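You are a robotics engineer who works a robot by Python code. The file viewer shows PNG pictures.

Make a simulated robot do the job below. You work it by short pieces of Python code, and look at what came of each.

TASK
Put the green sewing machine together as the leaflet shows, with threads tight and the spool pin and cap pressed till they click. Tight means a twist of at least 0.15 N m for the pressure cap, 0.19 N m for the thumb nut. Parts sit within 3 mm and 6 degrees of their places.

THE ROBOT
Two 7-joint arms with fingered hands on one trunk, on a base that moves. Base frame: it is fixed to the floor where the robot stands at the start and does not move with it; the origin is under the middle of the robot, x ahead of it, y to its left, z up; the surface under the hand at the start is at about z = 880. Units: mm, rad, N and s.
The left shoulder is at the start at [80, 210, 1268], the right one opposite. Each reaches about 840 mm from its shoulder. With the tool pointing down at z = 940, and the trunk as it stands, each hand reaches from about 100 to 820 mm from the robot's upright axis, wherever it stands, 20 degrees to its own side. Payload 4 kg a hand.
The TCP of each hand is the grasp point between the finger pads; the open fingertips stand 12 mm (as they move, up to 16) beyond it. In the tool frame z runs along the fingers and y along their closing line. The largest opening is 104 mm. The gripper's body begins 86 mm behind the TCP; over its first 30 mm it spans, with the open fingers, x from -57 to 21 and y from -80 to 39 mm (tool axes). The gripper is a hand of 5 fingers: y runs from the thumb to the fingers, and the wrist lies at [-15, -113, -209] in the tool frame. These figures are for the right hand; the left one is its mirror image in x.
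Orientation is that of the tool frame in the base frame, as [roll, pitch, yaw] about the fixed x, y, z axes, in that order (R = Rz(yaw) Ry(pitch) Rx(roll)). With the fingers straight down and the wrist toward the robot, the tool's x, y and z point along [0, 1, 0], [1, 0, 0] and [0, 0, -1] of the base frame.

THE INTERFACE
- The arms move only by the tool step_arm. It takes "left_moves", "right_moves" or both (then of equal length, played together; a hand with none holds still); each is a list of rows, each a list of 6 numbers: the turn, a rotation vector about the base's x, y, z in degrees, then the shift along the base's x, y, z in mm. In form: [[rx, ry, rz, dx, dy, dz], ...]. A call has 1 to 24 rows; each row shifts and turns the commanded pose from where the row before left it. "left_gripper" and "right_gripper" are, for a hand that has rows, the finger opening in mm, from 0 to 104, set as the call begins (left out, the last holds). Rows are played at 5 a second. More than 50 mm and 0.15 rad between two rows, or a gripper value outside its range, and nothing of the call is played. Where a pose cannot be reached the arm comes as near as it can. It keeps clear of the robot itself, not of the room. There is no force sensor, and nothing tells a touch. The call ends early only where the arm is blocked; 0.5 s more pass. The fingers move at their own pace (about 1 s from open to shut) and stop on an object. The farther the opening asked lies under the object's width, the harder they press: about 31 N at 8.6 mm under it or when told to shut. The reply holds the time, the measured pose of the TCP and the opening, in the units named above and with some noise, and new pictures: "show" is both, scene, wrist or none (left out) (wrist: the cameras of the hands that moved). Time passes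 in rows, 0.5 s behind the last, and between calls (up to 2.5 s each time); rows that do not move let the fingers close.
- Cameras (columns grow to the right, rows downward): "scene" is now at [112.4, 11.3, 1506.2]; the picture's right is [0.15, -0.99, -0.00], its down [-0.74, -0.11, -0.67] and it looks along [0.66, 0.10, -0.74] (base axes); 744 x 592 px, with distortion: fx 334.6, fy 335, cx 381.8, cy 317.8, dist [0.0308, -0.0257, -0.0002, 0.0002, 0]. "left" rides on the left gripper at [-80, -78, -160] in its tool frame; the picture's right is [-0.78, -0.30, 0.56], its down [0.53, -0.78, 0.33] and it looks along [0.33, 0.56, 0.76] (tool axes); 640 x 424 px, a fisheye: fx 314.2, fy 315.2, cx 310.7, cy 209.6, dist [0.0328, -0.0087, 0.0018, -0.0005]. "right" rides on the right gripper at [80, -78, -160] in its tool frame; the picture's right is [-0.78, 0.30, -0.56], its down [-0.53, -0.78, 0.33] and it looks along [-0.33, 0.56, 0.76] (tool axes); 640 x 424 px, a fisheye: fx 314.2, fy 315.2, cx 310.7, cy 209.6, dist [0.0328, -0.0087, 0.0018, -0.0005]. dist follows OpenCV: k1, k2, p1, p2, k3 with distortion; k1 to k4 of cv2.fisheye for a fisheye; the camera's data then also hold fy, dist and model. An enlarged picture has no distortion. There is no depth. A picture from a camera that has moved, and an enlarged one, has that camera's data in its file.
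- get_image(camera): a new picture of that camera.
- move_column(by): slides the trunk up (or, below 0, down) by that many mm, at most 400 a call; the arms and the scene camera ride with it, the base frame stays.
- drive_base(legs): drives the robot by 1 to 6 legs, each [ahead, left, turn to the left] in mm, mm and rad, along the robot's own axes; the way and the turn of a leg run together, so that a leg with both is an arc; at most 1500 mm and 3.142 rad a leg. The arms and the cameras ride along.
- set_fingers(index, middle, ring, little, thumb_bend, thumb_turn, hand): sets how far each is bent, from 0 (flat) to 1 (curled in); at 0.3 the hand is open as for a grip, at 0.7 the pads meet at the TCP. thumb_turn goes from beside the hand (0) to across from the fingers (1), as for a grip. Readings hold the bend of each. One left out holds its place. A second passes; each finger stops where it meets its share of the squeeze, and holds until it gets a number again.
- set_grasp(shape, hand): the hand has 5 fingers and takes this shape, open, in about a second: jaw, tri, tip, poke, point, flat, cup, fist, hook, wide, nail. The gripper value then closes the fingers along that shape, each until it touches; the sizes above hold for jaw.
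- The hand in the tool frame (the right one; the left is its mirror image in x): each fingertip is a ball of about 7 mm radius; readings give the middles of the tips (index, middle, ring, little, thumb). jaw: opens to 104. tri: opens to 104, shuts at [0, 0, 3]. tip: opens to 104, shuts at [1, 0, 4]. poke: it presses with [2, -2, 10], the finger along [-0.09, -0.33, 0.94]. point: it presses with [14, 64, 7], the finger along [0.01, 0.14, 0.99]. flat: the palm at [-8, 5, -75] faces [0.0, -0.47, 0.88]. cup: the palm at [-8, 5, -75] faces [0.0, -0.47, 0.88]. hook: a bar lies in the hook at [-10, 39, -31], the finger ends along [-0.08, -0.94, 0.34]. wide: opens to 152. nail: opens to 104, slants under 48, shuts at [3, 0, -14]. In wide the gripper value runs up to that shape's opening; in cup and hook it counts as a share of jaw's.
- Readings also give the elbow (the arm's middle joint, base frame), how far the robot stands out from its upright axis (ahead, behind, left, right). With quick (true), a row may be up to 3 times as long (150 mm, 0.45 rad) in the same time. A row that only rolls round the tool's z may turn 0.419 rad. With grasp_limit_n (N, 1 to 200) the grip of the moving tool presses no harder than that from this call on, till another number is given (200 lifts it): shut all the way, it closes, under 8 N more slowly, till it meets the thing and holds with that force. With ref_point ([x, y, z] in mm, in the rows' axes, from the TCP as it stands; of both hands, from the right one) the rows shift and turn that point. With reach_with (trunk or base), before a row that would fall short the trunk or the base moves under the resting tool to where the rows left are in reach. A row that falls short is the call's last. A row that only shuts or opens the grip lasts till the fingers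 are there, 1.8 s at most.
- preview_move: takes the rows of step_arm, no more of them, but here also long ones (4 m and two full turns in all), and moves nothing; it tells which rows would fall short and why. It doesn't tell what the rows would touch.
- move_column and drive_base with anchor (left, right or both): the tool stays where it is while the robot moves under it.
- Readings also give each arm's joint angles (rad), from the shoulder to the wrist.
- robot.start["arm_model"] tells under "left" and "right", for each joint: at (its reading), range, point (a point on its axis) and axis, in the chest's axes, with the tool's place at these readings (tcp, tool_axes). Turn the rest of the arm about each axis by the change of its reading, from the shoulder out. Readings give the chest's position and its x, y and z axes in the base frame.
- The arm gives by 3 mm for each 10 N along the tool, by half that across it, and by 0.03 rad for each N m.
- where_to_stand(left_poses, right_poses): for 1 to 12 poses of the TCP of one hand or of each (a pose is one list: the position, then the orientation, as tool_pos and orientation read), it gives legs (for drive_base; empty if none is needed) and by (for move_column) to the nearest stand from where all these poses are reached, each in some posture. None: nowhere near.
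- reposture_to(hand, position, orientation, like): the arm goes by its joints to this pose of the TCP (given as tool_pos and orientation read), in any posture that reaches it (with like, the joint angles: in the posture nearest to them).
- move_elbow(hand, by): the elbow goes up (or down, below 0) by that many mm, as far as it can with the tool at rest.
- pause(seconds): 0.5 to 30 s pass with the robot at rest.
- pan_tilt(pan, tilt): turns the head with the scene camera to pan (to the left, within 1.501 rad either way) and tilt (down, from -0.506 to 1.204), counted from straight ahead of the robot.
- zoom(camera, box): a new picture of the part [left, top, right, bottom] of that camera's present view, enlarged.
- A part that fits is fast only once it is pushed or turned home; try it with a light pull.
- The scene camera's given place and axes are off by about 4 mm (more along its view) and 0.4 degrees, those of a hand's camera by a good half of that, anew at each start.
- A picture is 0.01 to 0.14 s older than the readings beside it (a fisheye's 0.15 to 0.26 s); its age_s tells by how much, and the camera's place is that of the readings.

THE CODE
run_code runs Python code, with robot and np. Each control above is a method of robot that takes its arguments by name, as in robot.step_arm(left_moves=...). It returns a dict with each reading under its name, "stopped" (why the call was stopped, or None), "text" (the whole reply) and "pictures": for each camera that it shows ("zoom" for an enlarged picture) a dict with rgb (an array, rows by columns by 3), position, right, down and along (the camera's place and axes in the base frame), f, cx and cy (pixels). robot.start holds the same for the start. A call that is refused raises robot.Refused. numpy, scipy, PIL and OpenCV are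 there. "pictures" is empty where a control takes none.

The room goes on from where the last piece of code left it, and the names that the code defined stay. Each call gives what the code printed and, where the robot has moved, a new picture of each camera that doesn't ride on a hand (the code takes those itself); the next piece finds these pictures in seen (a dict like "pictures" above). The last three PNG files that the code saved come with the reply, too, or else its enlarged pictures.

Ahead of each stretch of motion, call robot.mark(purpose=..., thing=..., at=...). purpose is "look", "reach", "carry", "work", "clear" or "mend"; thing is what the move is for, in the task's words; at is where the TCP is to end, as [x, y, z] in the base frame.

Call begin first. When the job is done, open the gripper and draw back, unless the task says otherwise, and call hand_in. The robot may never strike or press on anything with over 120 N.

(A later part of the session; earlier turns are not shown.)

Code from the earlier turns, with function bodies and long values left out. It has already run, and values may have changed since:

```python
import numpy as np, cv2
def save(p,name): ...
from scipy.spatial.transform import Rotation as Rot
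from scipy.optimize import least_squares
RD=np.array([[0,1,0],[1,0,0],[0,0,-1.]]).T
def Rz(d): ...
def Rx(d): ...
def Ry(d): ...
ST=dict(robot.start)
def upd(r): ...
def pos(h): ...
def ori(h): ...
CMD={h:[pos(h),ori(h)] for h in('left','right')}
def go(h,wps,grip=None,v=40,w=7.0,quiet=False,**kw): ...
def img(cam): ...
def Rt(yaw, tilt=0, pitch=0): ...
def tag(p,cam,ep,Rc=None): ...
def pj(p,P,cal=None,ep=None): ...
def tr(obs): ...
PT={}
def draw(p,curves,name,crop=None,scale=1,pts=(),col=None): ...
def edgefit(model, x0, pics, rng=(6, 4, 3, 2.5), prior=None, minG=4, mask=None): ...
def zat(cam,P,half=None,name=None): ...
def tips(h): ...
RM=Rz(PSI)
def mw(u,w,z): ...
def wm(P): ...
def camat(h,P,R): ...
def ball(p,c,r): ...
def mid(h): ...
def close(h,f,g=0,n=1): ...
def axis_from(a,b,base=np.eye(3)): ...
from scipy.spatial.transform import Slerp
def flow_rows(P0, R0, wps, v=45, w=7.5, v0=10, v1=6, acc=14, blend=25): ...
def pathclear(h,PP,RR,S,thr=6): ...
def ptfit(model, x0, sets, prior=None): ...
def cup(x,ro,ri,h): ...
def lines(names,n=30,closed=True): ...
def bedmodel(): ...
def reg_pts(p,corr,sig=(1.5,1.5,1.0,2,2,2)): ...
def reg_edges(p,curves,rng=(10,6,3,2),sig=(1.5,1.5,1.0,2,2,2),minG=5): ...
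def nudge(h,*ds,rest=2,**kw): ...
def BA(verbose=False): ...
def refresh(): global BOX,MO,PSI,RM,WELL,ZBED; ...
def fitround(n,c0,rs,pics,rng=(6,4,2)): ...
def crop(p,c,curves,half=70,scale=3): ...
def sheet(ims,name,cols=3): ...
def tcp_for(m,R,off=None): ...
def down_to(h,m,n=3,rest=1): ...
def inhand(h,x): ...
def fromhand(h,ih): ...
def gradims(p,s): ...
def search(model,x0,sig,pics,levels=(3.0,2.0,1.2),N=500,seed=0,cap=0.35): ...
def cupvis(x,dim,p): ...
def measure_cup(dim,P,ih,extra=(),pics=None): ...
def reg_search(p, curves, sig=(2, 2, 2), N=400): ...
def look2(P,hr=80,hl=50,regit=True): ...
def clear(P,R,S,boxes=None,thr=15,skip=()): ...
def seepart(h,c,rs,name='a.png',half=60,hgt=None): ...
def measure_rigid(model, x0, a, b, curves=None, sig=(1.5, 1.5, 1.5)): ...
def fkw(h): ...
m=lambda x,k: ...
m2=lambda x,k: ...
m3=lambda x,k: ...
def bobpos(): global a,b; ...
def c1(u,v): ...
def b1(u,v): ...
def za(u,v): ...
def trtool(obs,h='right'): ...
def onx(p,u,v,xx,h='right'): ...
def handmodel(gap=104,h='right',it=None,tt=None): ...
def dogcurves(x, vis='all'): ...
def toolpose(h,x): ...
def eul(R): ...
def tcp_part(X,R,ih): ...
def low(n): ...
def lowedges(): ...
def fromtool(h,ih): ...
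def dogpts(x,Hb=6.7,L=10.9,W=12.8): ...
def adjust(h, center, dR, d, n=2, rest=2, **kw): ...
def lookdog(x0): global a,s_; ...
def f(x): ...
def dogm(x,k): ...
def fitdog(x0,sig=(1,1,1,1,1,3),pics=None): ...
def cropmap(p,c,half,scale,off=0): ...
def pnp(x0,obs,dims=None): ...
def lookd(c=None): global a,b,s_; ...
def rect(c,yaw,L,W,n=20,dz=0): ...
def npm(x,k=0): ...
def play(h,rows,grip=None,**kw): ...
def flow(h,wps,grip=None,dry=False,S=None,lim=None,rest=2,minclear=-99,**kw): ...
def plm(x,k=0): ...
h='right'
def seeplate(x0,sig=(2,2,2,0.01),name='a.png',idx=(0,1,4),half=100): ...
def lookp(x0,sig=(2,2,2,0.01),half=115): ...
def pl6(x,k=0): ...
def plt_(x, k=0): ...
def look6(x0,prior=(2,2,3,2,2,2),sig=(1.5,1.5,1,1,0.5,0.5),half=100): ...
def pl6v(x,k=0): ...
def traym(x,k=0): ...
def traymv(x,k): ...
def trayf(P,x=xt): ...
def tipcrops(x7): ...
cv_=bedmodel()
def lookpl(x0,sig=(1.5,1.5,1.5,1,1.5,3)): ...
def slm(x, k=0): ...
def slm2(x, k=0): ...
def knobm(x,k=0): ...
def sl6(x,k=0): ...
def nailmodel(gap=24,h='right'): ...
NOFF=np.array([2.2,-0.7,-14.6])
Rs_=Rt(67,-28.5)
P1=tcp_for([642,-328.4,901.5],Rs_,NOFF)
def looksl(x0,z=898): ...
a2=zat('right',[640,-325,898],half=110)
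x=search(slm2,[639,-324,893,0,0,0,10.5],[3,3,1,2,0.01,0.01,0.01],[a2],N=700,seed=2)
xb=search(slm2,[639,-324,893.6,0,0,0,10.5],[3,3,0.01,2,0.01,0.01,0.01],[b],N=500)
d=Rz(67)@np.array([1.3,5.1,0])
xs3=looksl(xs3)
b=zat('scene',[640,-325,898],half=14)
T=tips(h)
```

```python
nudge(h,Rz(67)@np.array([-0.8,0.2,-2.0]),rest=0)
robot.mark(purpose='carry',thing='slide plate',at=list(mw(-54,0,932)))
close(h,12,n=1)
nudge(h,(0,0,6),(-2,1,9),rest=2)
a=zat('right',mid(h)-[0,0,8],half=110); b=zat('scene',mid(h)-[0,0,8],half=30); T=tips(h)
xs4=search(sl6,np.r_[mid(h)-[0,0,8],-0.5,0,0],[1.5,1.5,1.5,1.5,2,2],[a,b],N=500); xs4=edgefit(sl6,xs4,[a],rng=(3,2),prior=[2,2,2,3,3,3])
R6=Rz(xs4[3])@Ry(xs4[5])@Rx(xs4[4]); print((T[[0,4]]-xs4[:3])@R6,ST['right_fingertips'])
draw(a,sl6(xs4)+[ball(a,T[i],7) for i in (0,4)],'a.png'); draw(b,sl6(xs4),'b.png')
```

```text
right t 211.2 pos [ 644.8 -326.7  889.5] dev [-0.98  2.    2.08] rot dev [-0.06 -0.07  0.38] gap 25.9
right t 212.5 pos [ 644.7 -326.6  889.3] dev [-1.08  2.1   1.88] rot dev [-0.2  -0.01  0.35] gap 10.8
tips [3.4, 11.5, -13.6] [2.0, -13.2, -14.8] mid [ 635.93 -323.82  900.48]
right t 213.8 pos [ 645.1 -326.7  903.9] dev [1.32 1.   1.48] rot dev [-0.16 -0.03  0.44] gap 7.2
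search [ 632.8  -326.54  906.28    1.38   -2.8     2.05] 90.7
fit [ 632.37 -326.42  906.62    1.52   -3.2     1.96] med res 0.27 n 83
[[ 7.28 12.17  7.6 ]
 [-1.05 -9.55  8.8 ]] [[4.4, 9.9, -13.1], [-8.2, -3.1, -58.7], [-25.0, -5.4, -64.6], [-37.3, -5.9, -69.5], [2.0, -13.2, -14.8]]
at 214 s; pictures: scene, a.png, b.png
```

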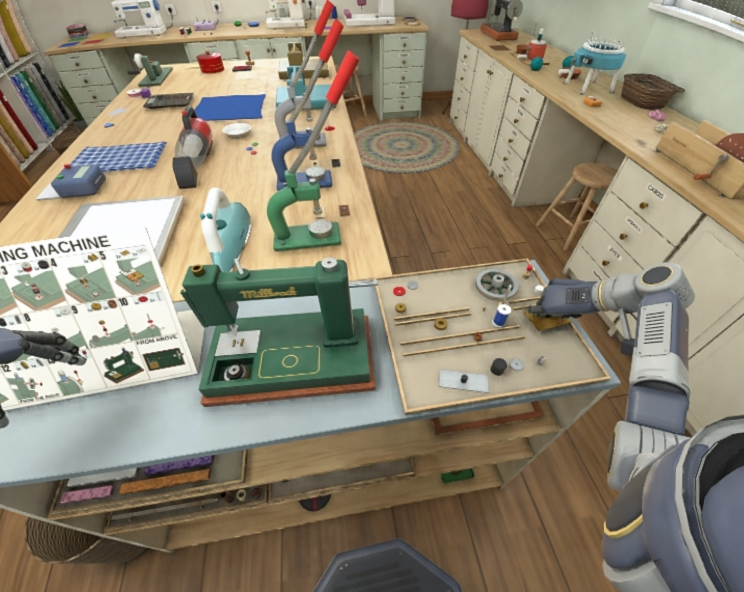

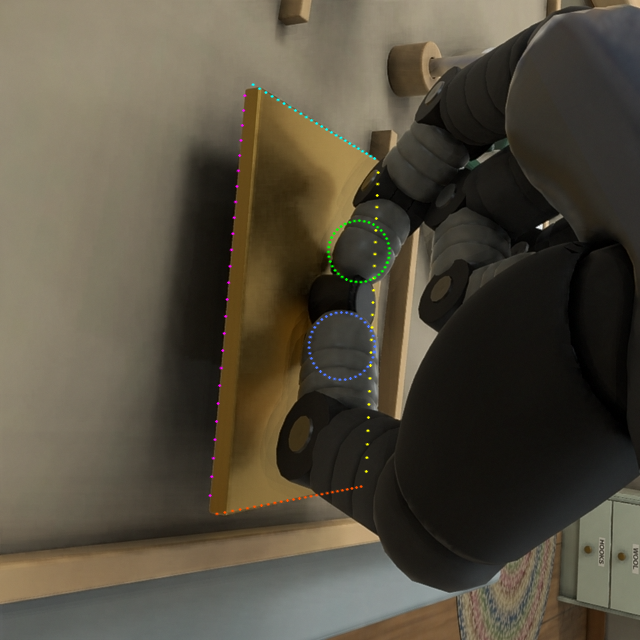

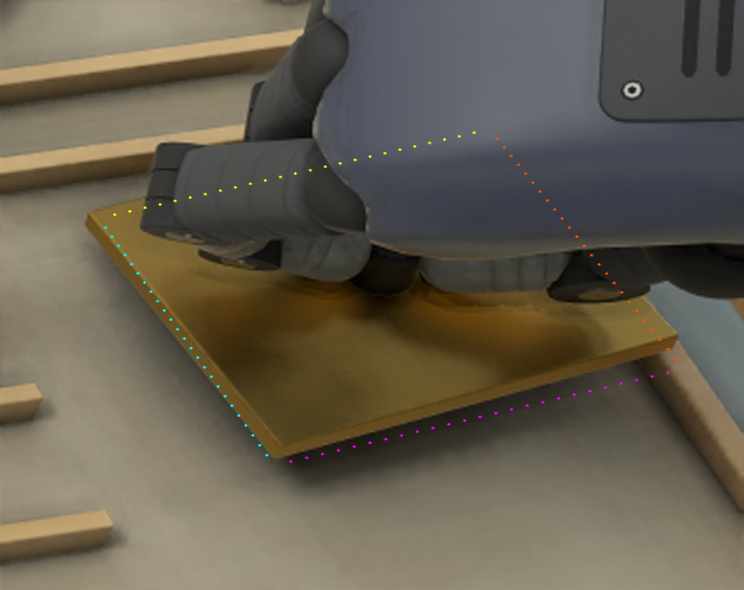

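```python
def corners_fit(obs,x0):
    def f(x):
        R=Rz(x[3])@Ry(x[5])@Rx(x[4]); return np.concatenate([pj(p_,x[:3]+R@np.array(c_))[0]-uv_ for p_,c_,uv_ in obs])
    s=least_squares(f,x0); print(s.x,np.round(s.fun,1)); return s.x
NL,NR,FL=[-31.5,40.85,0],[-31.5,-40.85,0],[31.5,40.85,0]
xa_=corners_fit([(a,NL,(260,91)),(a,NR,(228,513)),(a,FL,(376,160))],xs4)
xb_=corners_fit([(b,NL,(279,446)),(b,NR,(677,335)),(b,FL,(86,214)),(a,NL,(260,91)),(a,NR,(228,513)),(a,FL,(376,160))],xs4)
a1=zat('right',mid(h)-[0,0,8],half=110); b1=zat('scene',mid(h)-[0,0,8],half=30)
draw(a1,sl6(xb_),'a.png'); draw(b1,sl6(xb_),'b.png'); c=zat('right',mid(h)-[0,0,3],half=35); save(c,'c.png')
```

```text
[ 638.56 -325.85  904.3     3.48   -2.08    5.05] [-0. -0. -0.  0. -0. -0.]
[ 636.35 -326.47  906.44    3.58   -2.58    5.22] [-2.1 -0.1 -2.6  4.9 -0.5  1.1  0.5 -1.6  3.8  7.4  1.4 -0.6]
at 214 s; pictures: a.png, b.png, c.png
```

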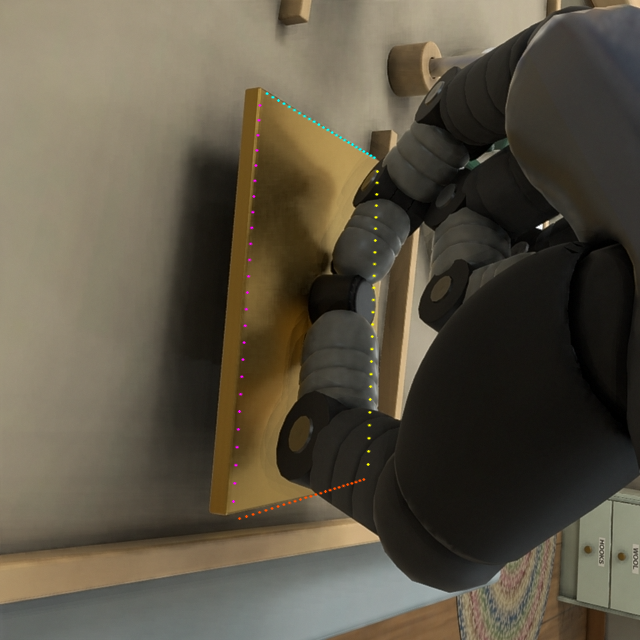

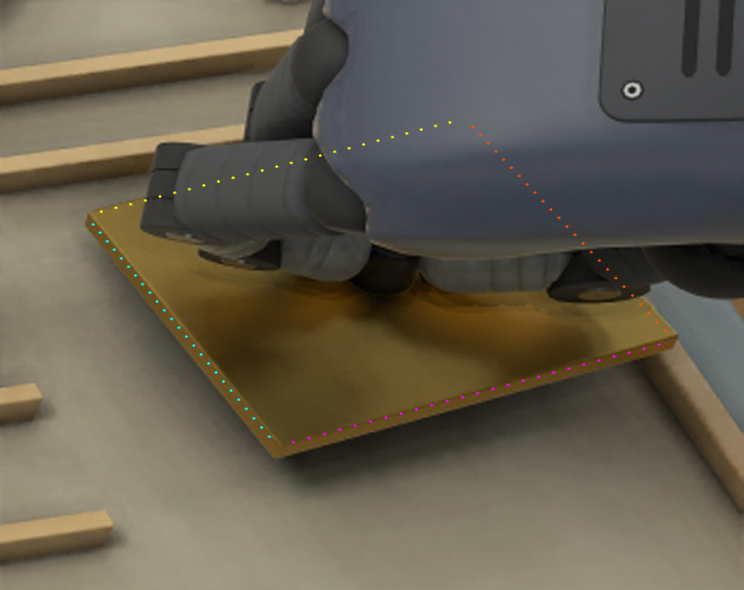

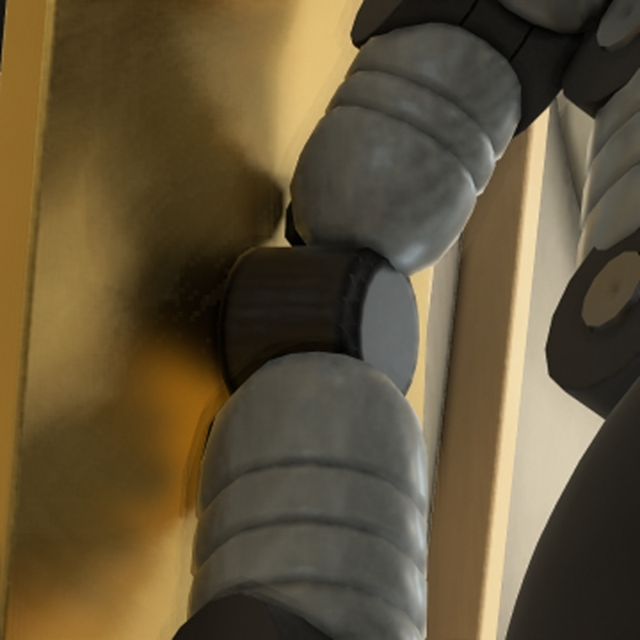

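```python
xh=np.array([637.2,-325.3,906.0,3.4,-2.4,5.1]); Rh=Rz(xh[3])@Ry(xh[5])@Rx(xh[4])
ihs=(ori(h).T@(xh[:3]-pos(h)), ori(h).T@Rh)
Rpl=Rz(-5.67)@ihs[1].T; print(eul(RD.T@Rpl))
P0,R0=CMD[h]
def sp(X,R=Rpl): return (tcp_part(X,R,ihs),R)
Rm=Slerp([0,1],Rot.from_matrix(np.array([R0,Rpl])))([0.3,0.7]).as_matrix()
wps=[sp([612,-318,940],R0),sp([580,-200,960],Rm[0]),sp([572,60,975],Rm[1]),sp(mw(-85,-70,965)),sp(mw(-62,-4,954)),sp(mw(-60.5,0,945))]
flow(h,wps,S=nailmodel(12),v=48,v0=10,v1=5,acc=14,blend=35,minclear=1)
x0=fromtool(h,ihs); print(x0,wm(x0[:3]))
a=zat('right',x0[:3],half=110); b=zat('scene',x0[:3],half=45); c=zat('left',x0[:3],half=60)
draw(a,sl6(x0)+cv_[:4],'a.png'); draw(b,sl6(x0)+cv_[:4],'b.png'); draw(c,sl6(x0)+cv_[:4],'c.png')
```

```text
[-55.72  -5.03 -32.03]
rows 19 near {'slknob': (5.8, [1, -13, -15], 0), 'head': (5.7, [-44, 19, -50], 17)} | every row is in reach
right t 219.0 pos [629.9 362.7 944.4] dev [ 1.21 -0.33  0.87] rot dev [ 0.   -0.07  0.01] gap 6.9
elbow [389.9, 22.0, 1052.8] [-0.403, 0.813, -0.894, 1.201, -0.044, -1.126, 0.133]
[622.16 365.28 945.87  -5.66   0.01  -0.07] [-59.26  -0.21 945.87]
at 219 s; pictures: scene, a.png, b.png, c.png
```

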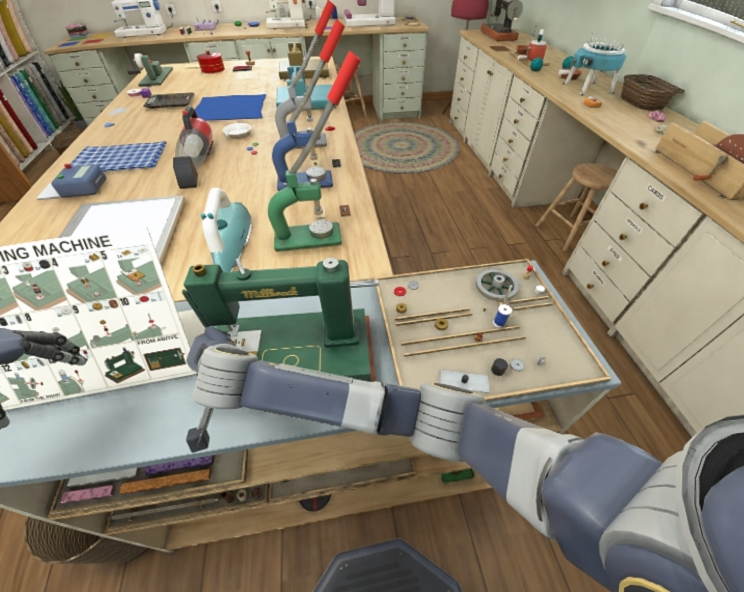

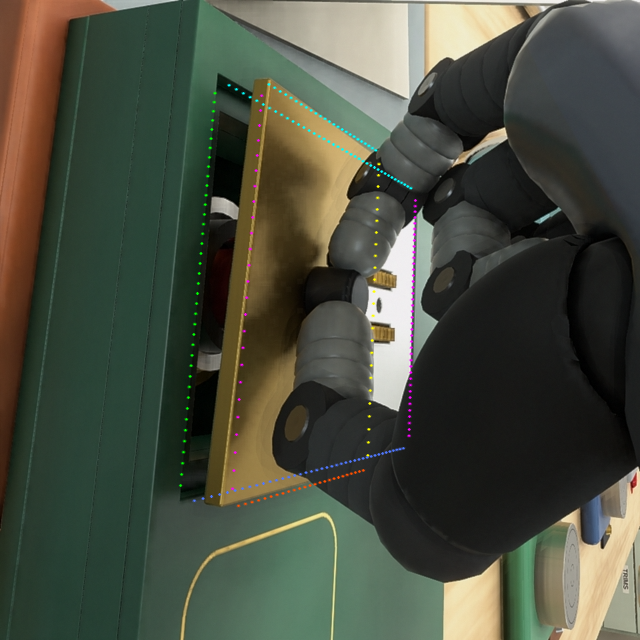

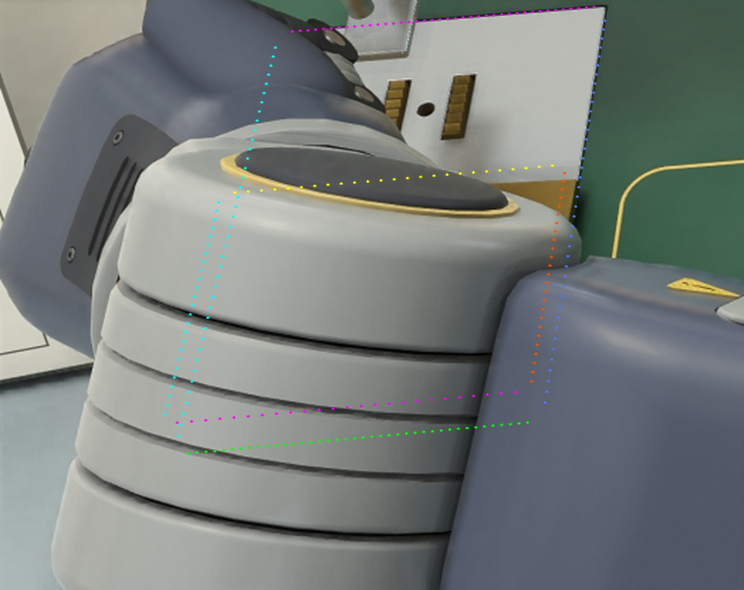

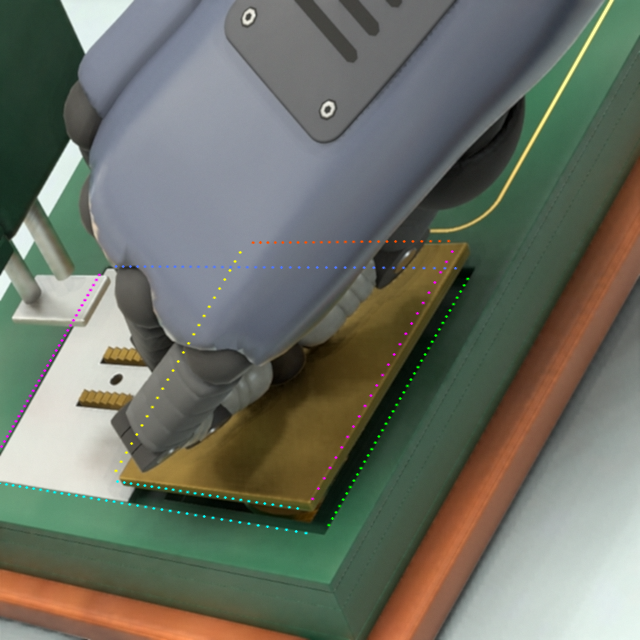

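```python
FR=[31.5,-40.85,0]
print(pj(a,[PT['recFL'],PT['recFR']]),pj(c,[PT['recFL'],PT['recFR']]))
sheet([crop(a,PT['recFL'],[],half=50,scale=3),crop(a,PT['recFR'],[],half=50,scale=3),crop(c,PT['recFL'],[],half=50,scale=3),crop(c,PT['recFR'],[],half=50,scale=3),crop(c,mw(-29,41,940),[],half=50,scale=3),crop(b,mw(-29,-41,940),[],half=50,scale=3)],'a.png')
for p_,P_ in((a,PT['recFL']),(a,PT['recFR']),(c,PT['recFL']),(c,PT['recFR']),(c,mw(-29,41,940)),(b,mw(-29,-41,940))): print(np.maximum(pj(p_,P_)[0]-50,0).astype(int))
```

```text
[[215.9   77.39]
 [178.5  504.22]] [[322.37 535.28]
 [473.29 267.78]]
[165  27]
[128 454]
[272 485]
[423 217]
[ 70 443]
[521 132]
at 219 s; pictures: a.png
```

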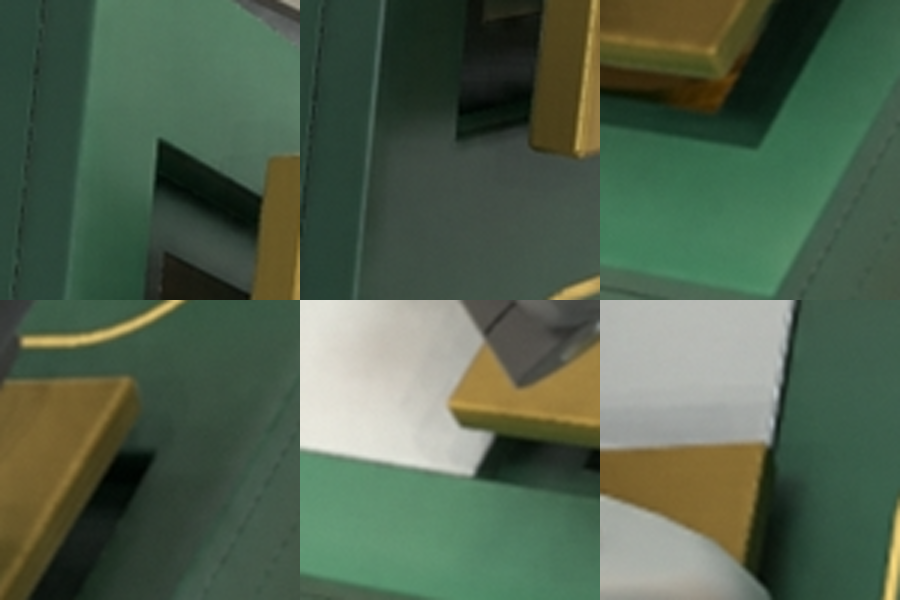

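```python
def cp(o,u,v): return (o[0]+(u+0.5)/3-0.5,o[1]+(v+0.5)/3-0.5)
reg_pts(a,[('recFL',cp((165,27),158,138)),('recFR',cp((128,454),156,141))],sig=(1.5,1.5,1.5,0.3,0.3,0.3))
reg_pts(c,[('recFL',cp((272,485),159,148)),('recFR',cp((423,217),155,152))],sig=(1.5,1.5,1.5,0.3,0.3,0.3))
obs=[(a,NL,(268.5,79.5)),(a,NR,cp((128,454),279,156)),(c,NL,cp((272,485),115,55)),(c,NR,cp((423,217),133,79)),(c,FL,cp((70,443),149,106)),(b,FR,cp((521,132),166,143))]
xq=corners_fit(obs,x0); print(wm(xq[:3]))
xq2=edgefit(lambda x,k:[sl6(x),sl6(x),sl6(x)[1:3]][k],xq,[a,c,b],rng=(2,1.5)); print(wm(xq2[:3]))
draw(a,sl6(xq2)+cv_[:4],'a.png'); draw(c,sl6(xq2)+cv_[:4],'c.png')
```

```text
reg ('right', 219.0) [ 0.45 -0.81 -0.59 -0.01  0.   -0.  ] res [-0.2  0.1  0.1 -0.1]
reg ('left', 219.0) [ 0.04  0.71  0.58  0.   -0.   -0.01] res [-0.6  0.2  0.5 -0.2]
[621.18 364.31 944.15  -6.32   2.06   2.69] [-0.4 -1.8 -0.7  2.2 -1.   0.  -0.1 -0.5 -1.6  0.8  0.1  0.1]
[-60.14  -1.28 944.15]
fit [621.18 364.36 944.14  -6.32   2.28   2.38] med res 0.27 n 144
[-60.14  -1.23 944.14]
at 219 s; pictures: a.png, c.png
```

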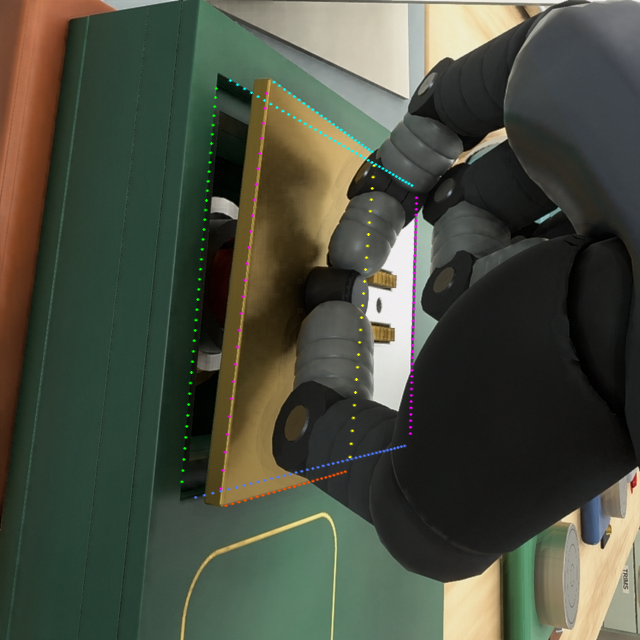

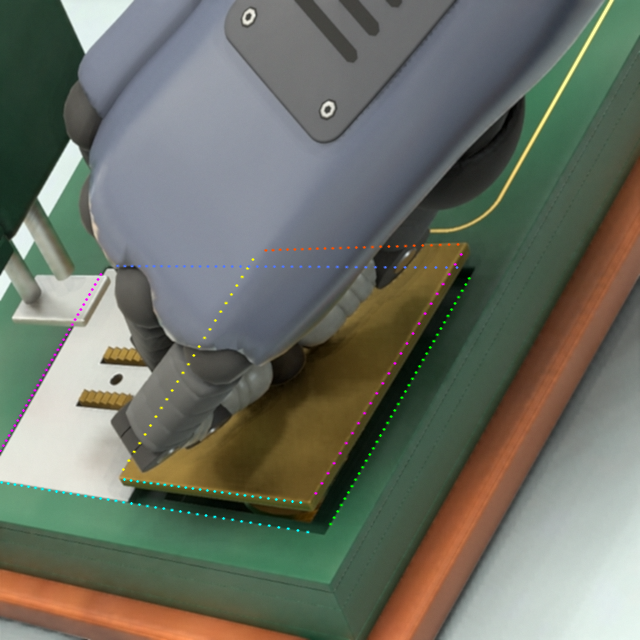

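```python
adjust(h,xq2[:3],Rz(0.65),RM@[-1.0,2.0,-2.0],n=1,rest=0)
nudge(h,(0,0,-2.7),RM@[1.2,-1.0,-1.2],RM@[0,0,-1.8],rest=2)
def looksl2(x0):
    a=zat('right',x0[:3],half=110); b=zat('scene',x0[:3],half=45); c=zat('left',x0[:3],half=60)
    for p_ in (a,c): reg_search(p_,[cv_[0],cv_[1],cv_[3]]+[np.linspace(PT['bedFL'],mw(-101.5,-100,ZBED),60)],sig=(1,1,1),N=200)
    m_=lambda x,k:[sl6(x),sl6(x),sl6(x)[1:3]][k]
    x=search(m_,x0,[1,1,1.5,0.7,1.5,1.5],[a,c,b],N=400); x=edgefit(m_,x,[a,c,b],rng=(2,1.5)); print(wm(x[:3]))
    save(a,'a.png'); save(c,'c.png'); return x,a,b,c
xq3,a,b,c=looksl2(np.r_[mw(-60,0,937),-5.67,1,1])
```

```text
right t 219.6 pos [628.5 364.5 942.4] dev [ 0.59 -0.72  0.87] rot dev [-0.13  0.08 -0.07] gap 6.9
right t 220.7 pos [629.3 364.4 935.8] dev [ 0.3   0.29 -0.03] rot dev [-0.1   0.21 -0.04] gap 6.9
search [-0.89 -2.94 -1.02] 118.5
reg ('right', 220.7) [-0.29  0.05 -1.45 -0.84  0.07  0.32] med 0.35 n 74
search [ 0.83 -0.48 -0.98] 116.8
reg ('left', 220.7) [-0.14 -0.11  0.4   0.15  0.31  1.7 ] med 0.41 n 119
search [620.12 366.76 938.03  -5.6    2.66  -0.42] 136.4
fit [620.64 366.37 937.91  -5.18   3.    -0.8 ] med res 0.31 n 143
[-60.88   0.71 937.91]
at 221 s; pictures: scene, a.png, c.png
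```

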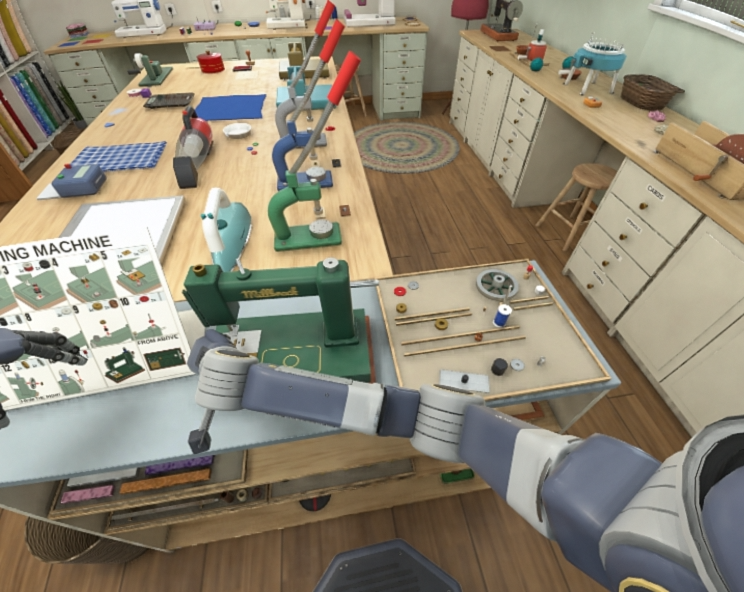

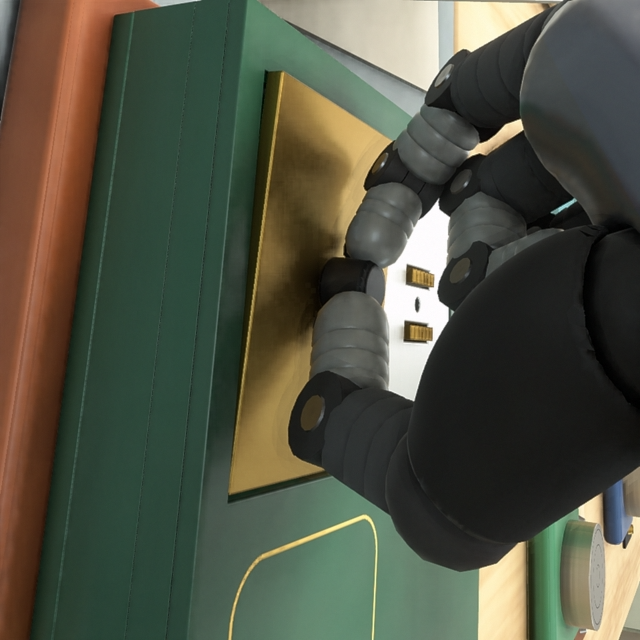

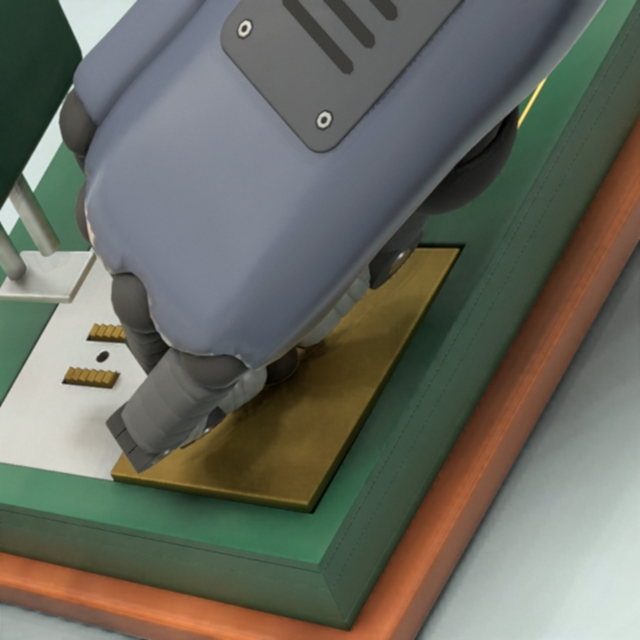

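```python
nudge(h,RM@[0,-1.5,-0.3],(0,0,-2.2),rest=2)
xq4,a,b,c=looksl2(np.r_[mw(-60.6,0,936),-5.67,0.5,0])
```

```text
right t 222.0 pos [629.6 362.3 934.5] dev [ 0.74 -0.32  1.17] rot dev [-0.2   0.06 -0.16] gap 8.0
search [-1.72  0.17 -0.11] 117.0
reg ('right', 222.0) [-2.38 -0.11 -0.11  0.31  0.05 -0.25] med 0.51 n 48
search [ 1.27 -1.36 -2.29] 117.2
reg ('left', 222.0) [-0.34 -0.1  -0.04 -0.16  0.13  2.23] med 0.17 n 51
search [620.54 365.12 935.5   -7.15  -0.86  -0.28] 135.8
fit [620.59 365.32 935.62  -6.26  -0.57  -0.49] med res 0.29 n 145
[-60.83  -0.33 935.62]
at 222 s; pictures: scene, a.png, c.png
```

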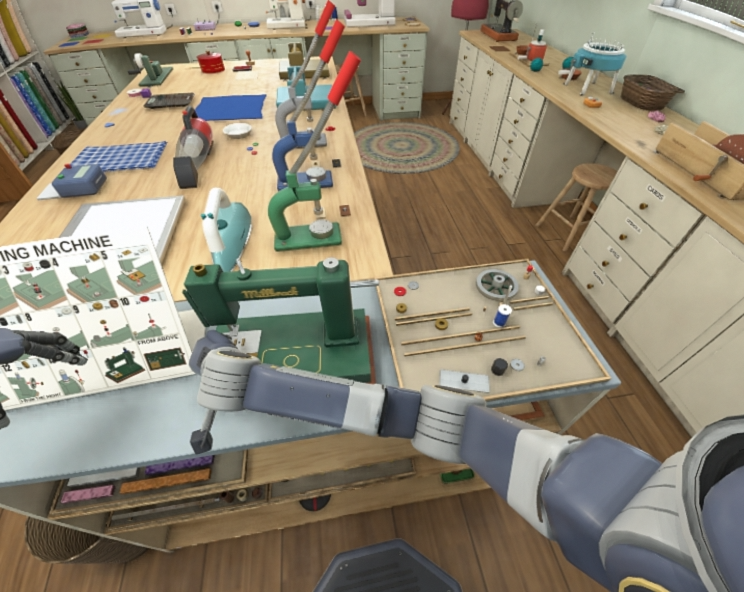

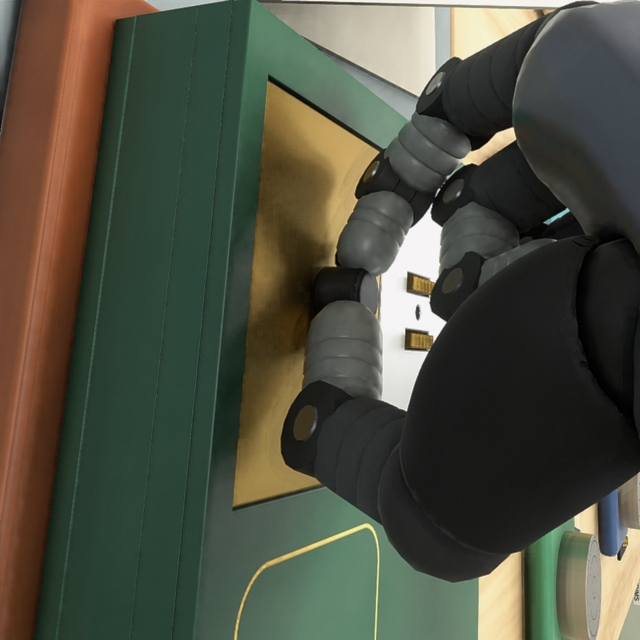

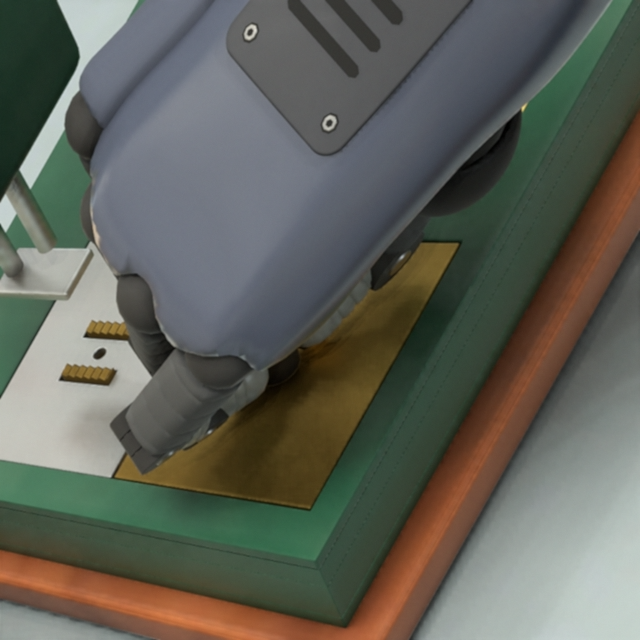

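```python
save(img('left'),'l.png'); c=zat('left',mw(3,30,1070),half=85); save(c,'c.png'); b=zat('scene',mw(3,20,1100),half=40); save(b,'b.png')
print([k for k in PT]); print({k:np.round(wm(v),1) for k,v in PT.items() if not k.startswith(('rec','w','pk'))})
```

```text
['felt', 'disc1', 'nut', 'collar', 'nph', 'npc', 'bobbin', 'spool', 'wheel', 'pin', 'disc2', 'fp1', 'fp2', 'fp3', 'fp4', 'slBL', 'sock', 'shole', 'bedBR', 'boss', 'stud', 'bedFL', 'bedBL', 'recFL', 'recFR', 'recBR', 'recBL', 'pkFL', 'pkFR', 'pkBR', 'pkBL', 'wBL', 'wBR', 'wFL', 'wFR', 'footFL', 'footFR', 'footBL', 'bedFLlow', 'race', 'slFL', 'raceS', 'pcap', 'pspring', 'tspring', 'scap', 'rpin', 'rstand', 'slknob', 'fpknob', 'pinstand']
{'felt': array([ 161.4, -361.4,  892.4]), 'disc1': array([ 178.8, -399.1,  892.7]), 'nut': array([ 101.8, -355.9,  898.8]), 'collar': array([  41.3, -441.3,  899.4]), 'nph': array([ 147.7, -498.5,  891.5]), 'npc': array([ 115.9, -458.8,  891.5]), 'bobbin': array([  35. , -518.1,  901.1]), 'spool': array([  33. , -578.2,  939.8]), 'pin': array([  79.3, -601.1,  964.2]), 'disc2': array([ -83. , -577.5,  892.7]), 'fp1': array([-115.1, -402.6,  891.5]), 'fp2': array([-139.3, -498.4,  891.5]), 'fp3': array([ -76.6, -412.3,  891.5]), 'fp4': array([-101.7, -508.6,  891.5]), 'slBL': array([  58.4, -644. ,  891.9]), 'sock': array([   2.8, -210.9, 1131.2]), 'shole': array([   2.5, -281. , 1081.9]), 'bedBR': array([  67.1, -265.2,  936. ]), 'boss': array([   4.6,    1.1, 1137.3]), 'stud': array([   2.7,  -64.6, 1150. ]), 'bedFL': array([-101.9,   54.4,  936. ]), 'bedBL': array([ 61. ,  52.8, 938.9]), 'footFL': array([ -8.8,   7.7, 970.7]), 'footFR': array([ -8.6,  -7.9, 970.8]), 'footBL': array([ 18.5,   7.9, 970.8]), 'bedFLlow': array([-101.5,   54.6,  901.7]), 'race': array([-101.7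, -703.5,  901.4]), 'slFL': array([  -3.9, -653.5,  891.9]), 'raceS': array([-61.4,  -0.7, 919.1]), 'pcap': array([ -90.2, -532.7,  916.1]), 'pspring': array([ -84.6, -626.7,  910.4]), 'tspring': array([  -4.9, -515.9,  901.8]), 'scap': array([ 121.7, -712.3,  902.9]), 'rpin': array([ 166.5, -696.7,  933.8]), 'rstand': array([ 168.9, -698.3,  907.5]), 'slknob': array([  32.6, -688.2,  904. ]), 'fpknob': array([-107.9, -454.8,  906.3]), 'pinstand': array([  76.4, -598.7,  907.6])}
at 222 s; pictures: l.png, c.png, b.png
```

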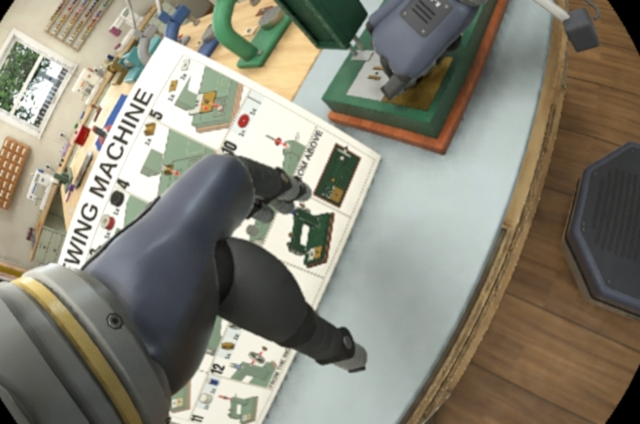

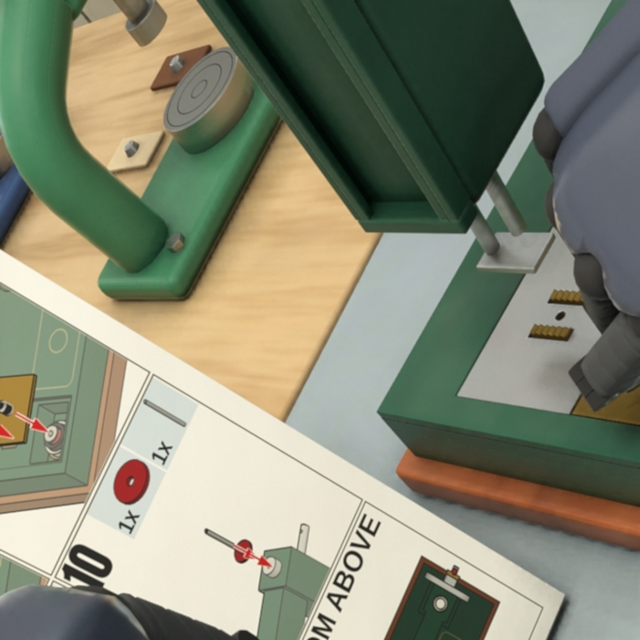

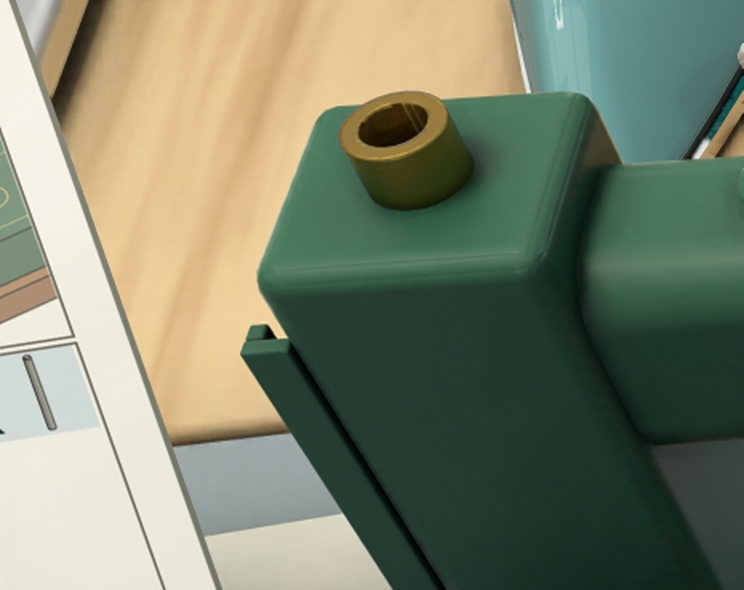

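```python
def zbox(cam,box):
    z=robot.zoom(camera=cam,box=[float(v) for v in box])['pictures']['zoom']; z['tool']={k:(pos(k),ori(k)) for k in('left','right')}; tag(z,cam,ST['clock'],None if cam=='scene' else ori(cam)); return z
zb=zbox('scene',[60,205,290,390]); zc=zbox('left',[120,0,400,280]); save(zb,'b.png'); save(zc,'c.png')
z6=zbox('scene',[0,300,130,410]); save(z6,'a.png')
```

```text
at 222 s; pictures: b.png, c.png, a.png
```

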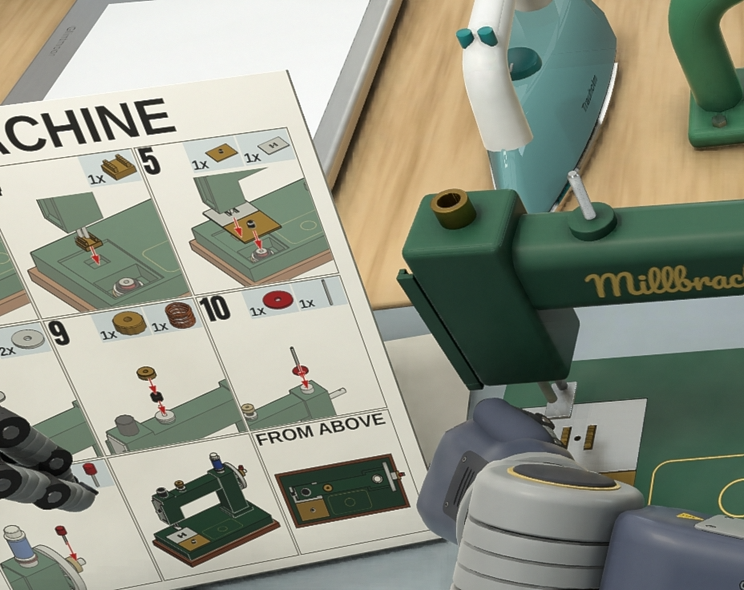

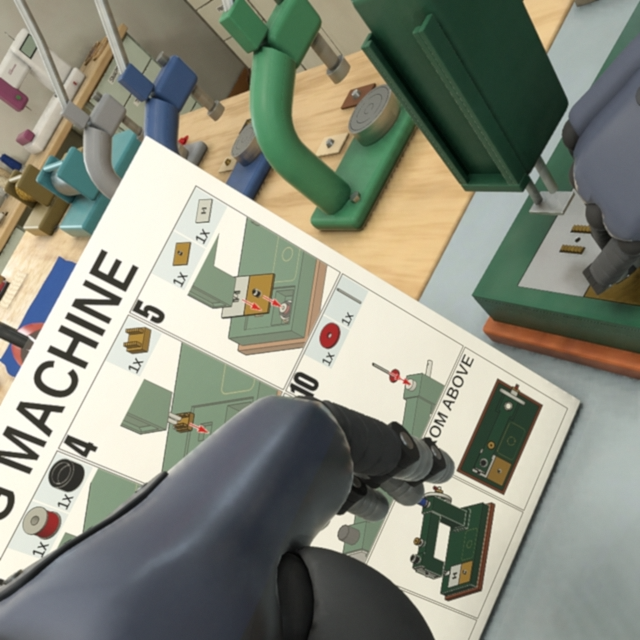

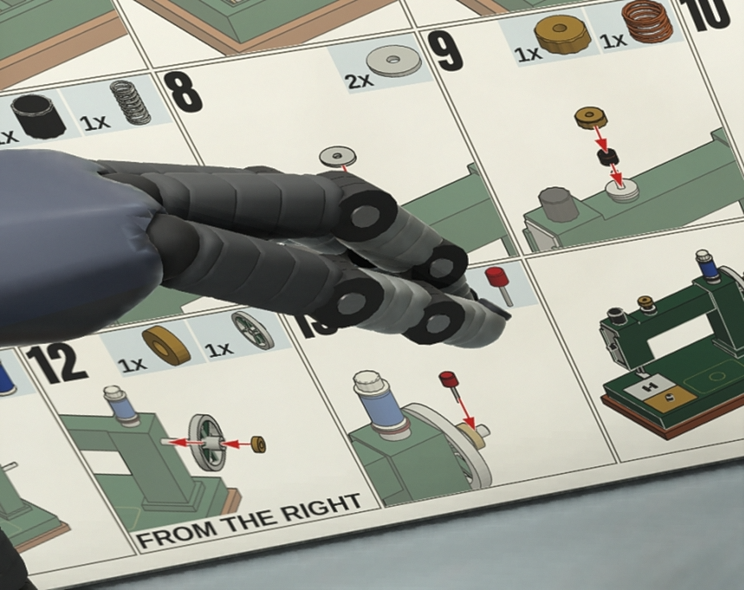

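```python
print(ST['clock'],pos('right'),pos('left'))
LT,e=tr([(zb,287,70),(zc,148,137)]); print('leaflet top right',LT,e)
L2,e=tr([(zb,386,407),(zc,466,346)]); print('leaflet line',L2,e)
L3,e=tr([(zb,300,553),(zc,522,509)]); print('leaflet low',L3,e)
b=zat('scene',mw(-10,28,1105),half=14); c=zat('left',mw(3,30,1095),half=36); c2=zat('left',mw(3,30,1025),half=32)
save(b,'b.png'); save(c,'c.png'); save(c2,'a.png')
```

```text
222.0 [629.6 362.3 934.5] [ 562.   601.1 1052.2]
leaflet top right [ 807.86  459.14 1143.74] [1.42, 1.42]
leaflet line [701.31 465.24 969.22] [1.63, 1.63]
leaflet low [656.21 542.17 895.64] [0.17, 0.17]
at 222 s; pictures: b.png, c.png, a.png
```

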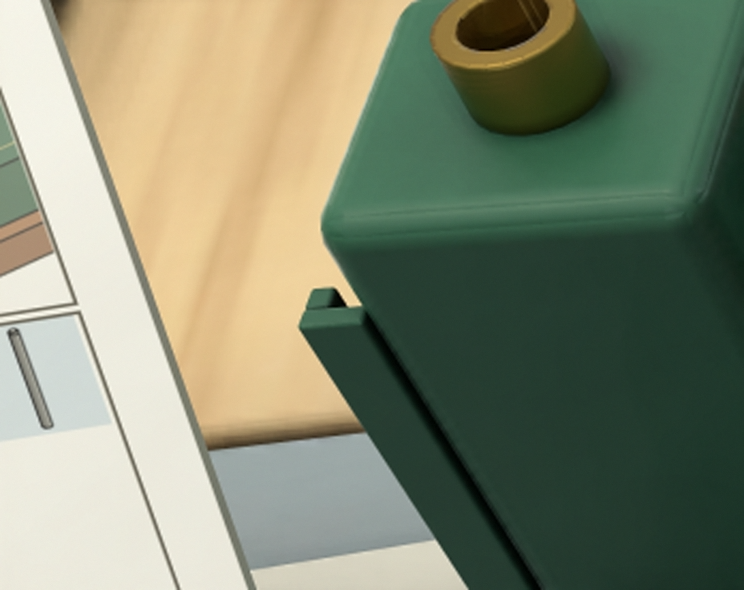

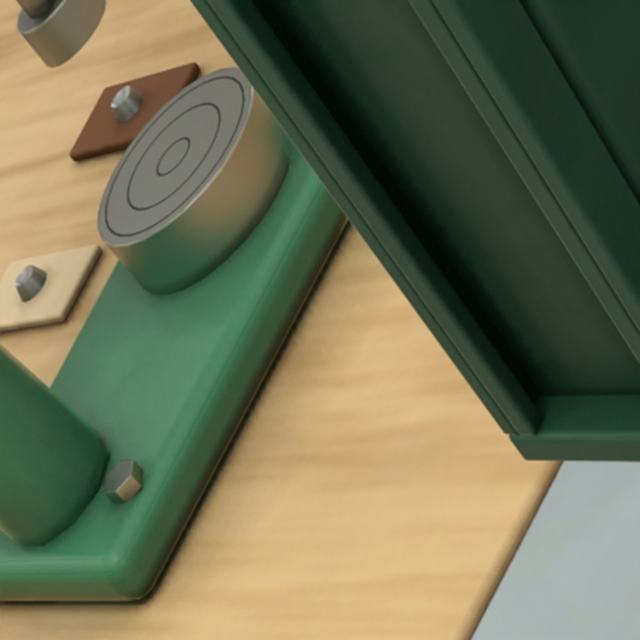

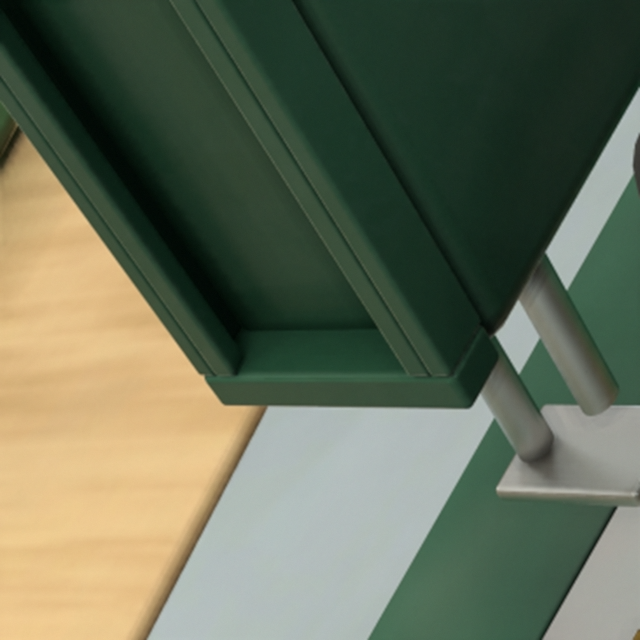

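```python
def railpts(x):
    u1,u2,w0,w2,zt,zl,zb_,t,lt,ll=x
    return [(b,mw(u1,w2,zt),(299,326)),(b,mw(u1+t,w2,zt),(305,309)),(b,mw(u1,w0,zt),(361,322)),(b,mw(u1+t+ll,w2,zt),(312,290)),(b,mw(u1+t+ll,w2-lt,zt),(333,288)),(b,mw(u1+t,w2-lt,zt),(328,308)),
     (c2,mw(u1,w2,zl),(455,376)),(c2,mw(u2,w2,zl),(204,375)),(c2,mw(u1,w2,zb_),(470,407)),(c2,mw(u2,w2,zb_),(224,405)),(c2,mw(u1,w0,zl),(483,326)),
     (c2,mw(u1+t+ll,w2,zl),(411,376)),(c2,mw(u2-t-ll,w2,zl),(236,374)),(zc,mw(u1,w2,zt),(418,24)),(zc,mw(u2,w2,zt),(362,46)),(zb,mw(u1,w2,zb_),(474,388))]
s=least_squares(lambda x:np.concatenate([pj(p_,P_)[0]-uv for p_,P_,uv in railpts(x)]),[-21,27,26,33.5,1107,1020,1015,2.7,2.7,3.2],loss='soft_l1'); print(s.x,np.round(s.fun,1))
RAIL=s.x
def railm(x):
    u1,u2,w0,w2,zt,zl,zb_,t,lt,ll=x
    L_=lambda A,B,n=40: np.linspace(mw(*A),mw(*B),n)
    return [L_((u1,w2,zl),(u1,w2,zt)),L_((u1+t+ll,w2,zl),(u1+t+ll,w2,zt)),L_((u2,w2,zl),(u2,w2,zt)),L_((u2-t-ll,w2,zl),(u2-t-ll,w2,zt)),L_((u1,w2,zl),(u2,w2,zl),20),L_((u1,w2,zb_),(u2,w2,zb_),20),L_((u1,w0,zl),(u1,w0,zt)),L_((u1,w2,zt),(u1,w0,zt),6)]
draw(c2,railm(RAIL),'a.png'); draw(b,railm(RAIL),'b.png'); draw(zc,railm(RAIL),'c.png',crop=(320,0,600,240),scale=3)
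```

```text
[ -21.05   25.62   24.5    32.33 1109.35 1021.14 1015.86    3.15    2.74    3.6 ] [-0.1  0.2  0.3  0.2 -0.5 -0.2  0.7 -0.2  1.1  0.3 -1.1 -0.4 -3.5  0.3 -0.4  0.2  0.6  0.5 -0.1 -1.4 -1.1 -2.6  1.6  0.1  0.7  1.4  3.   0.5 -3.1
 -3.4 -4.9  3.9]
at 222 s; pictures: a.png, b.png, c.png
```

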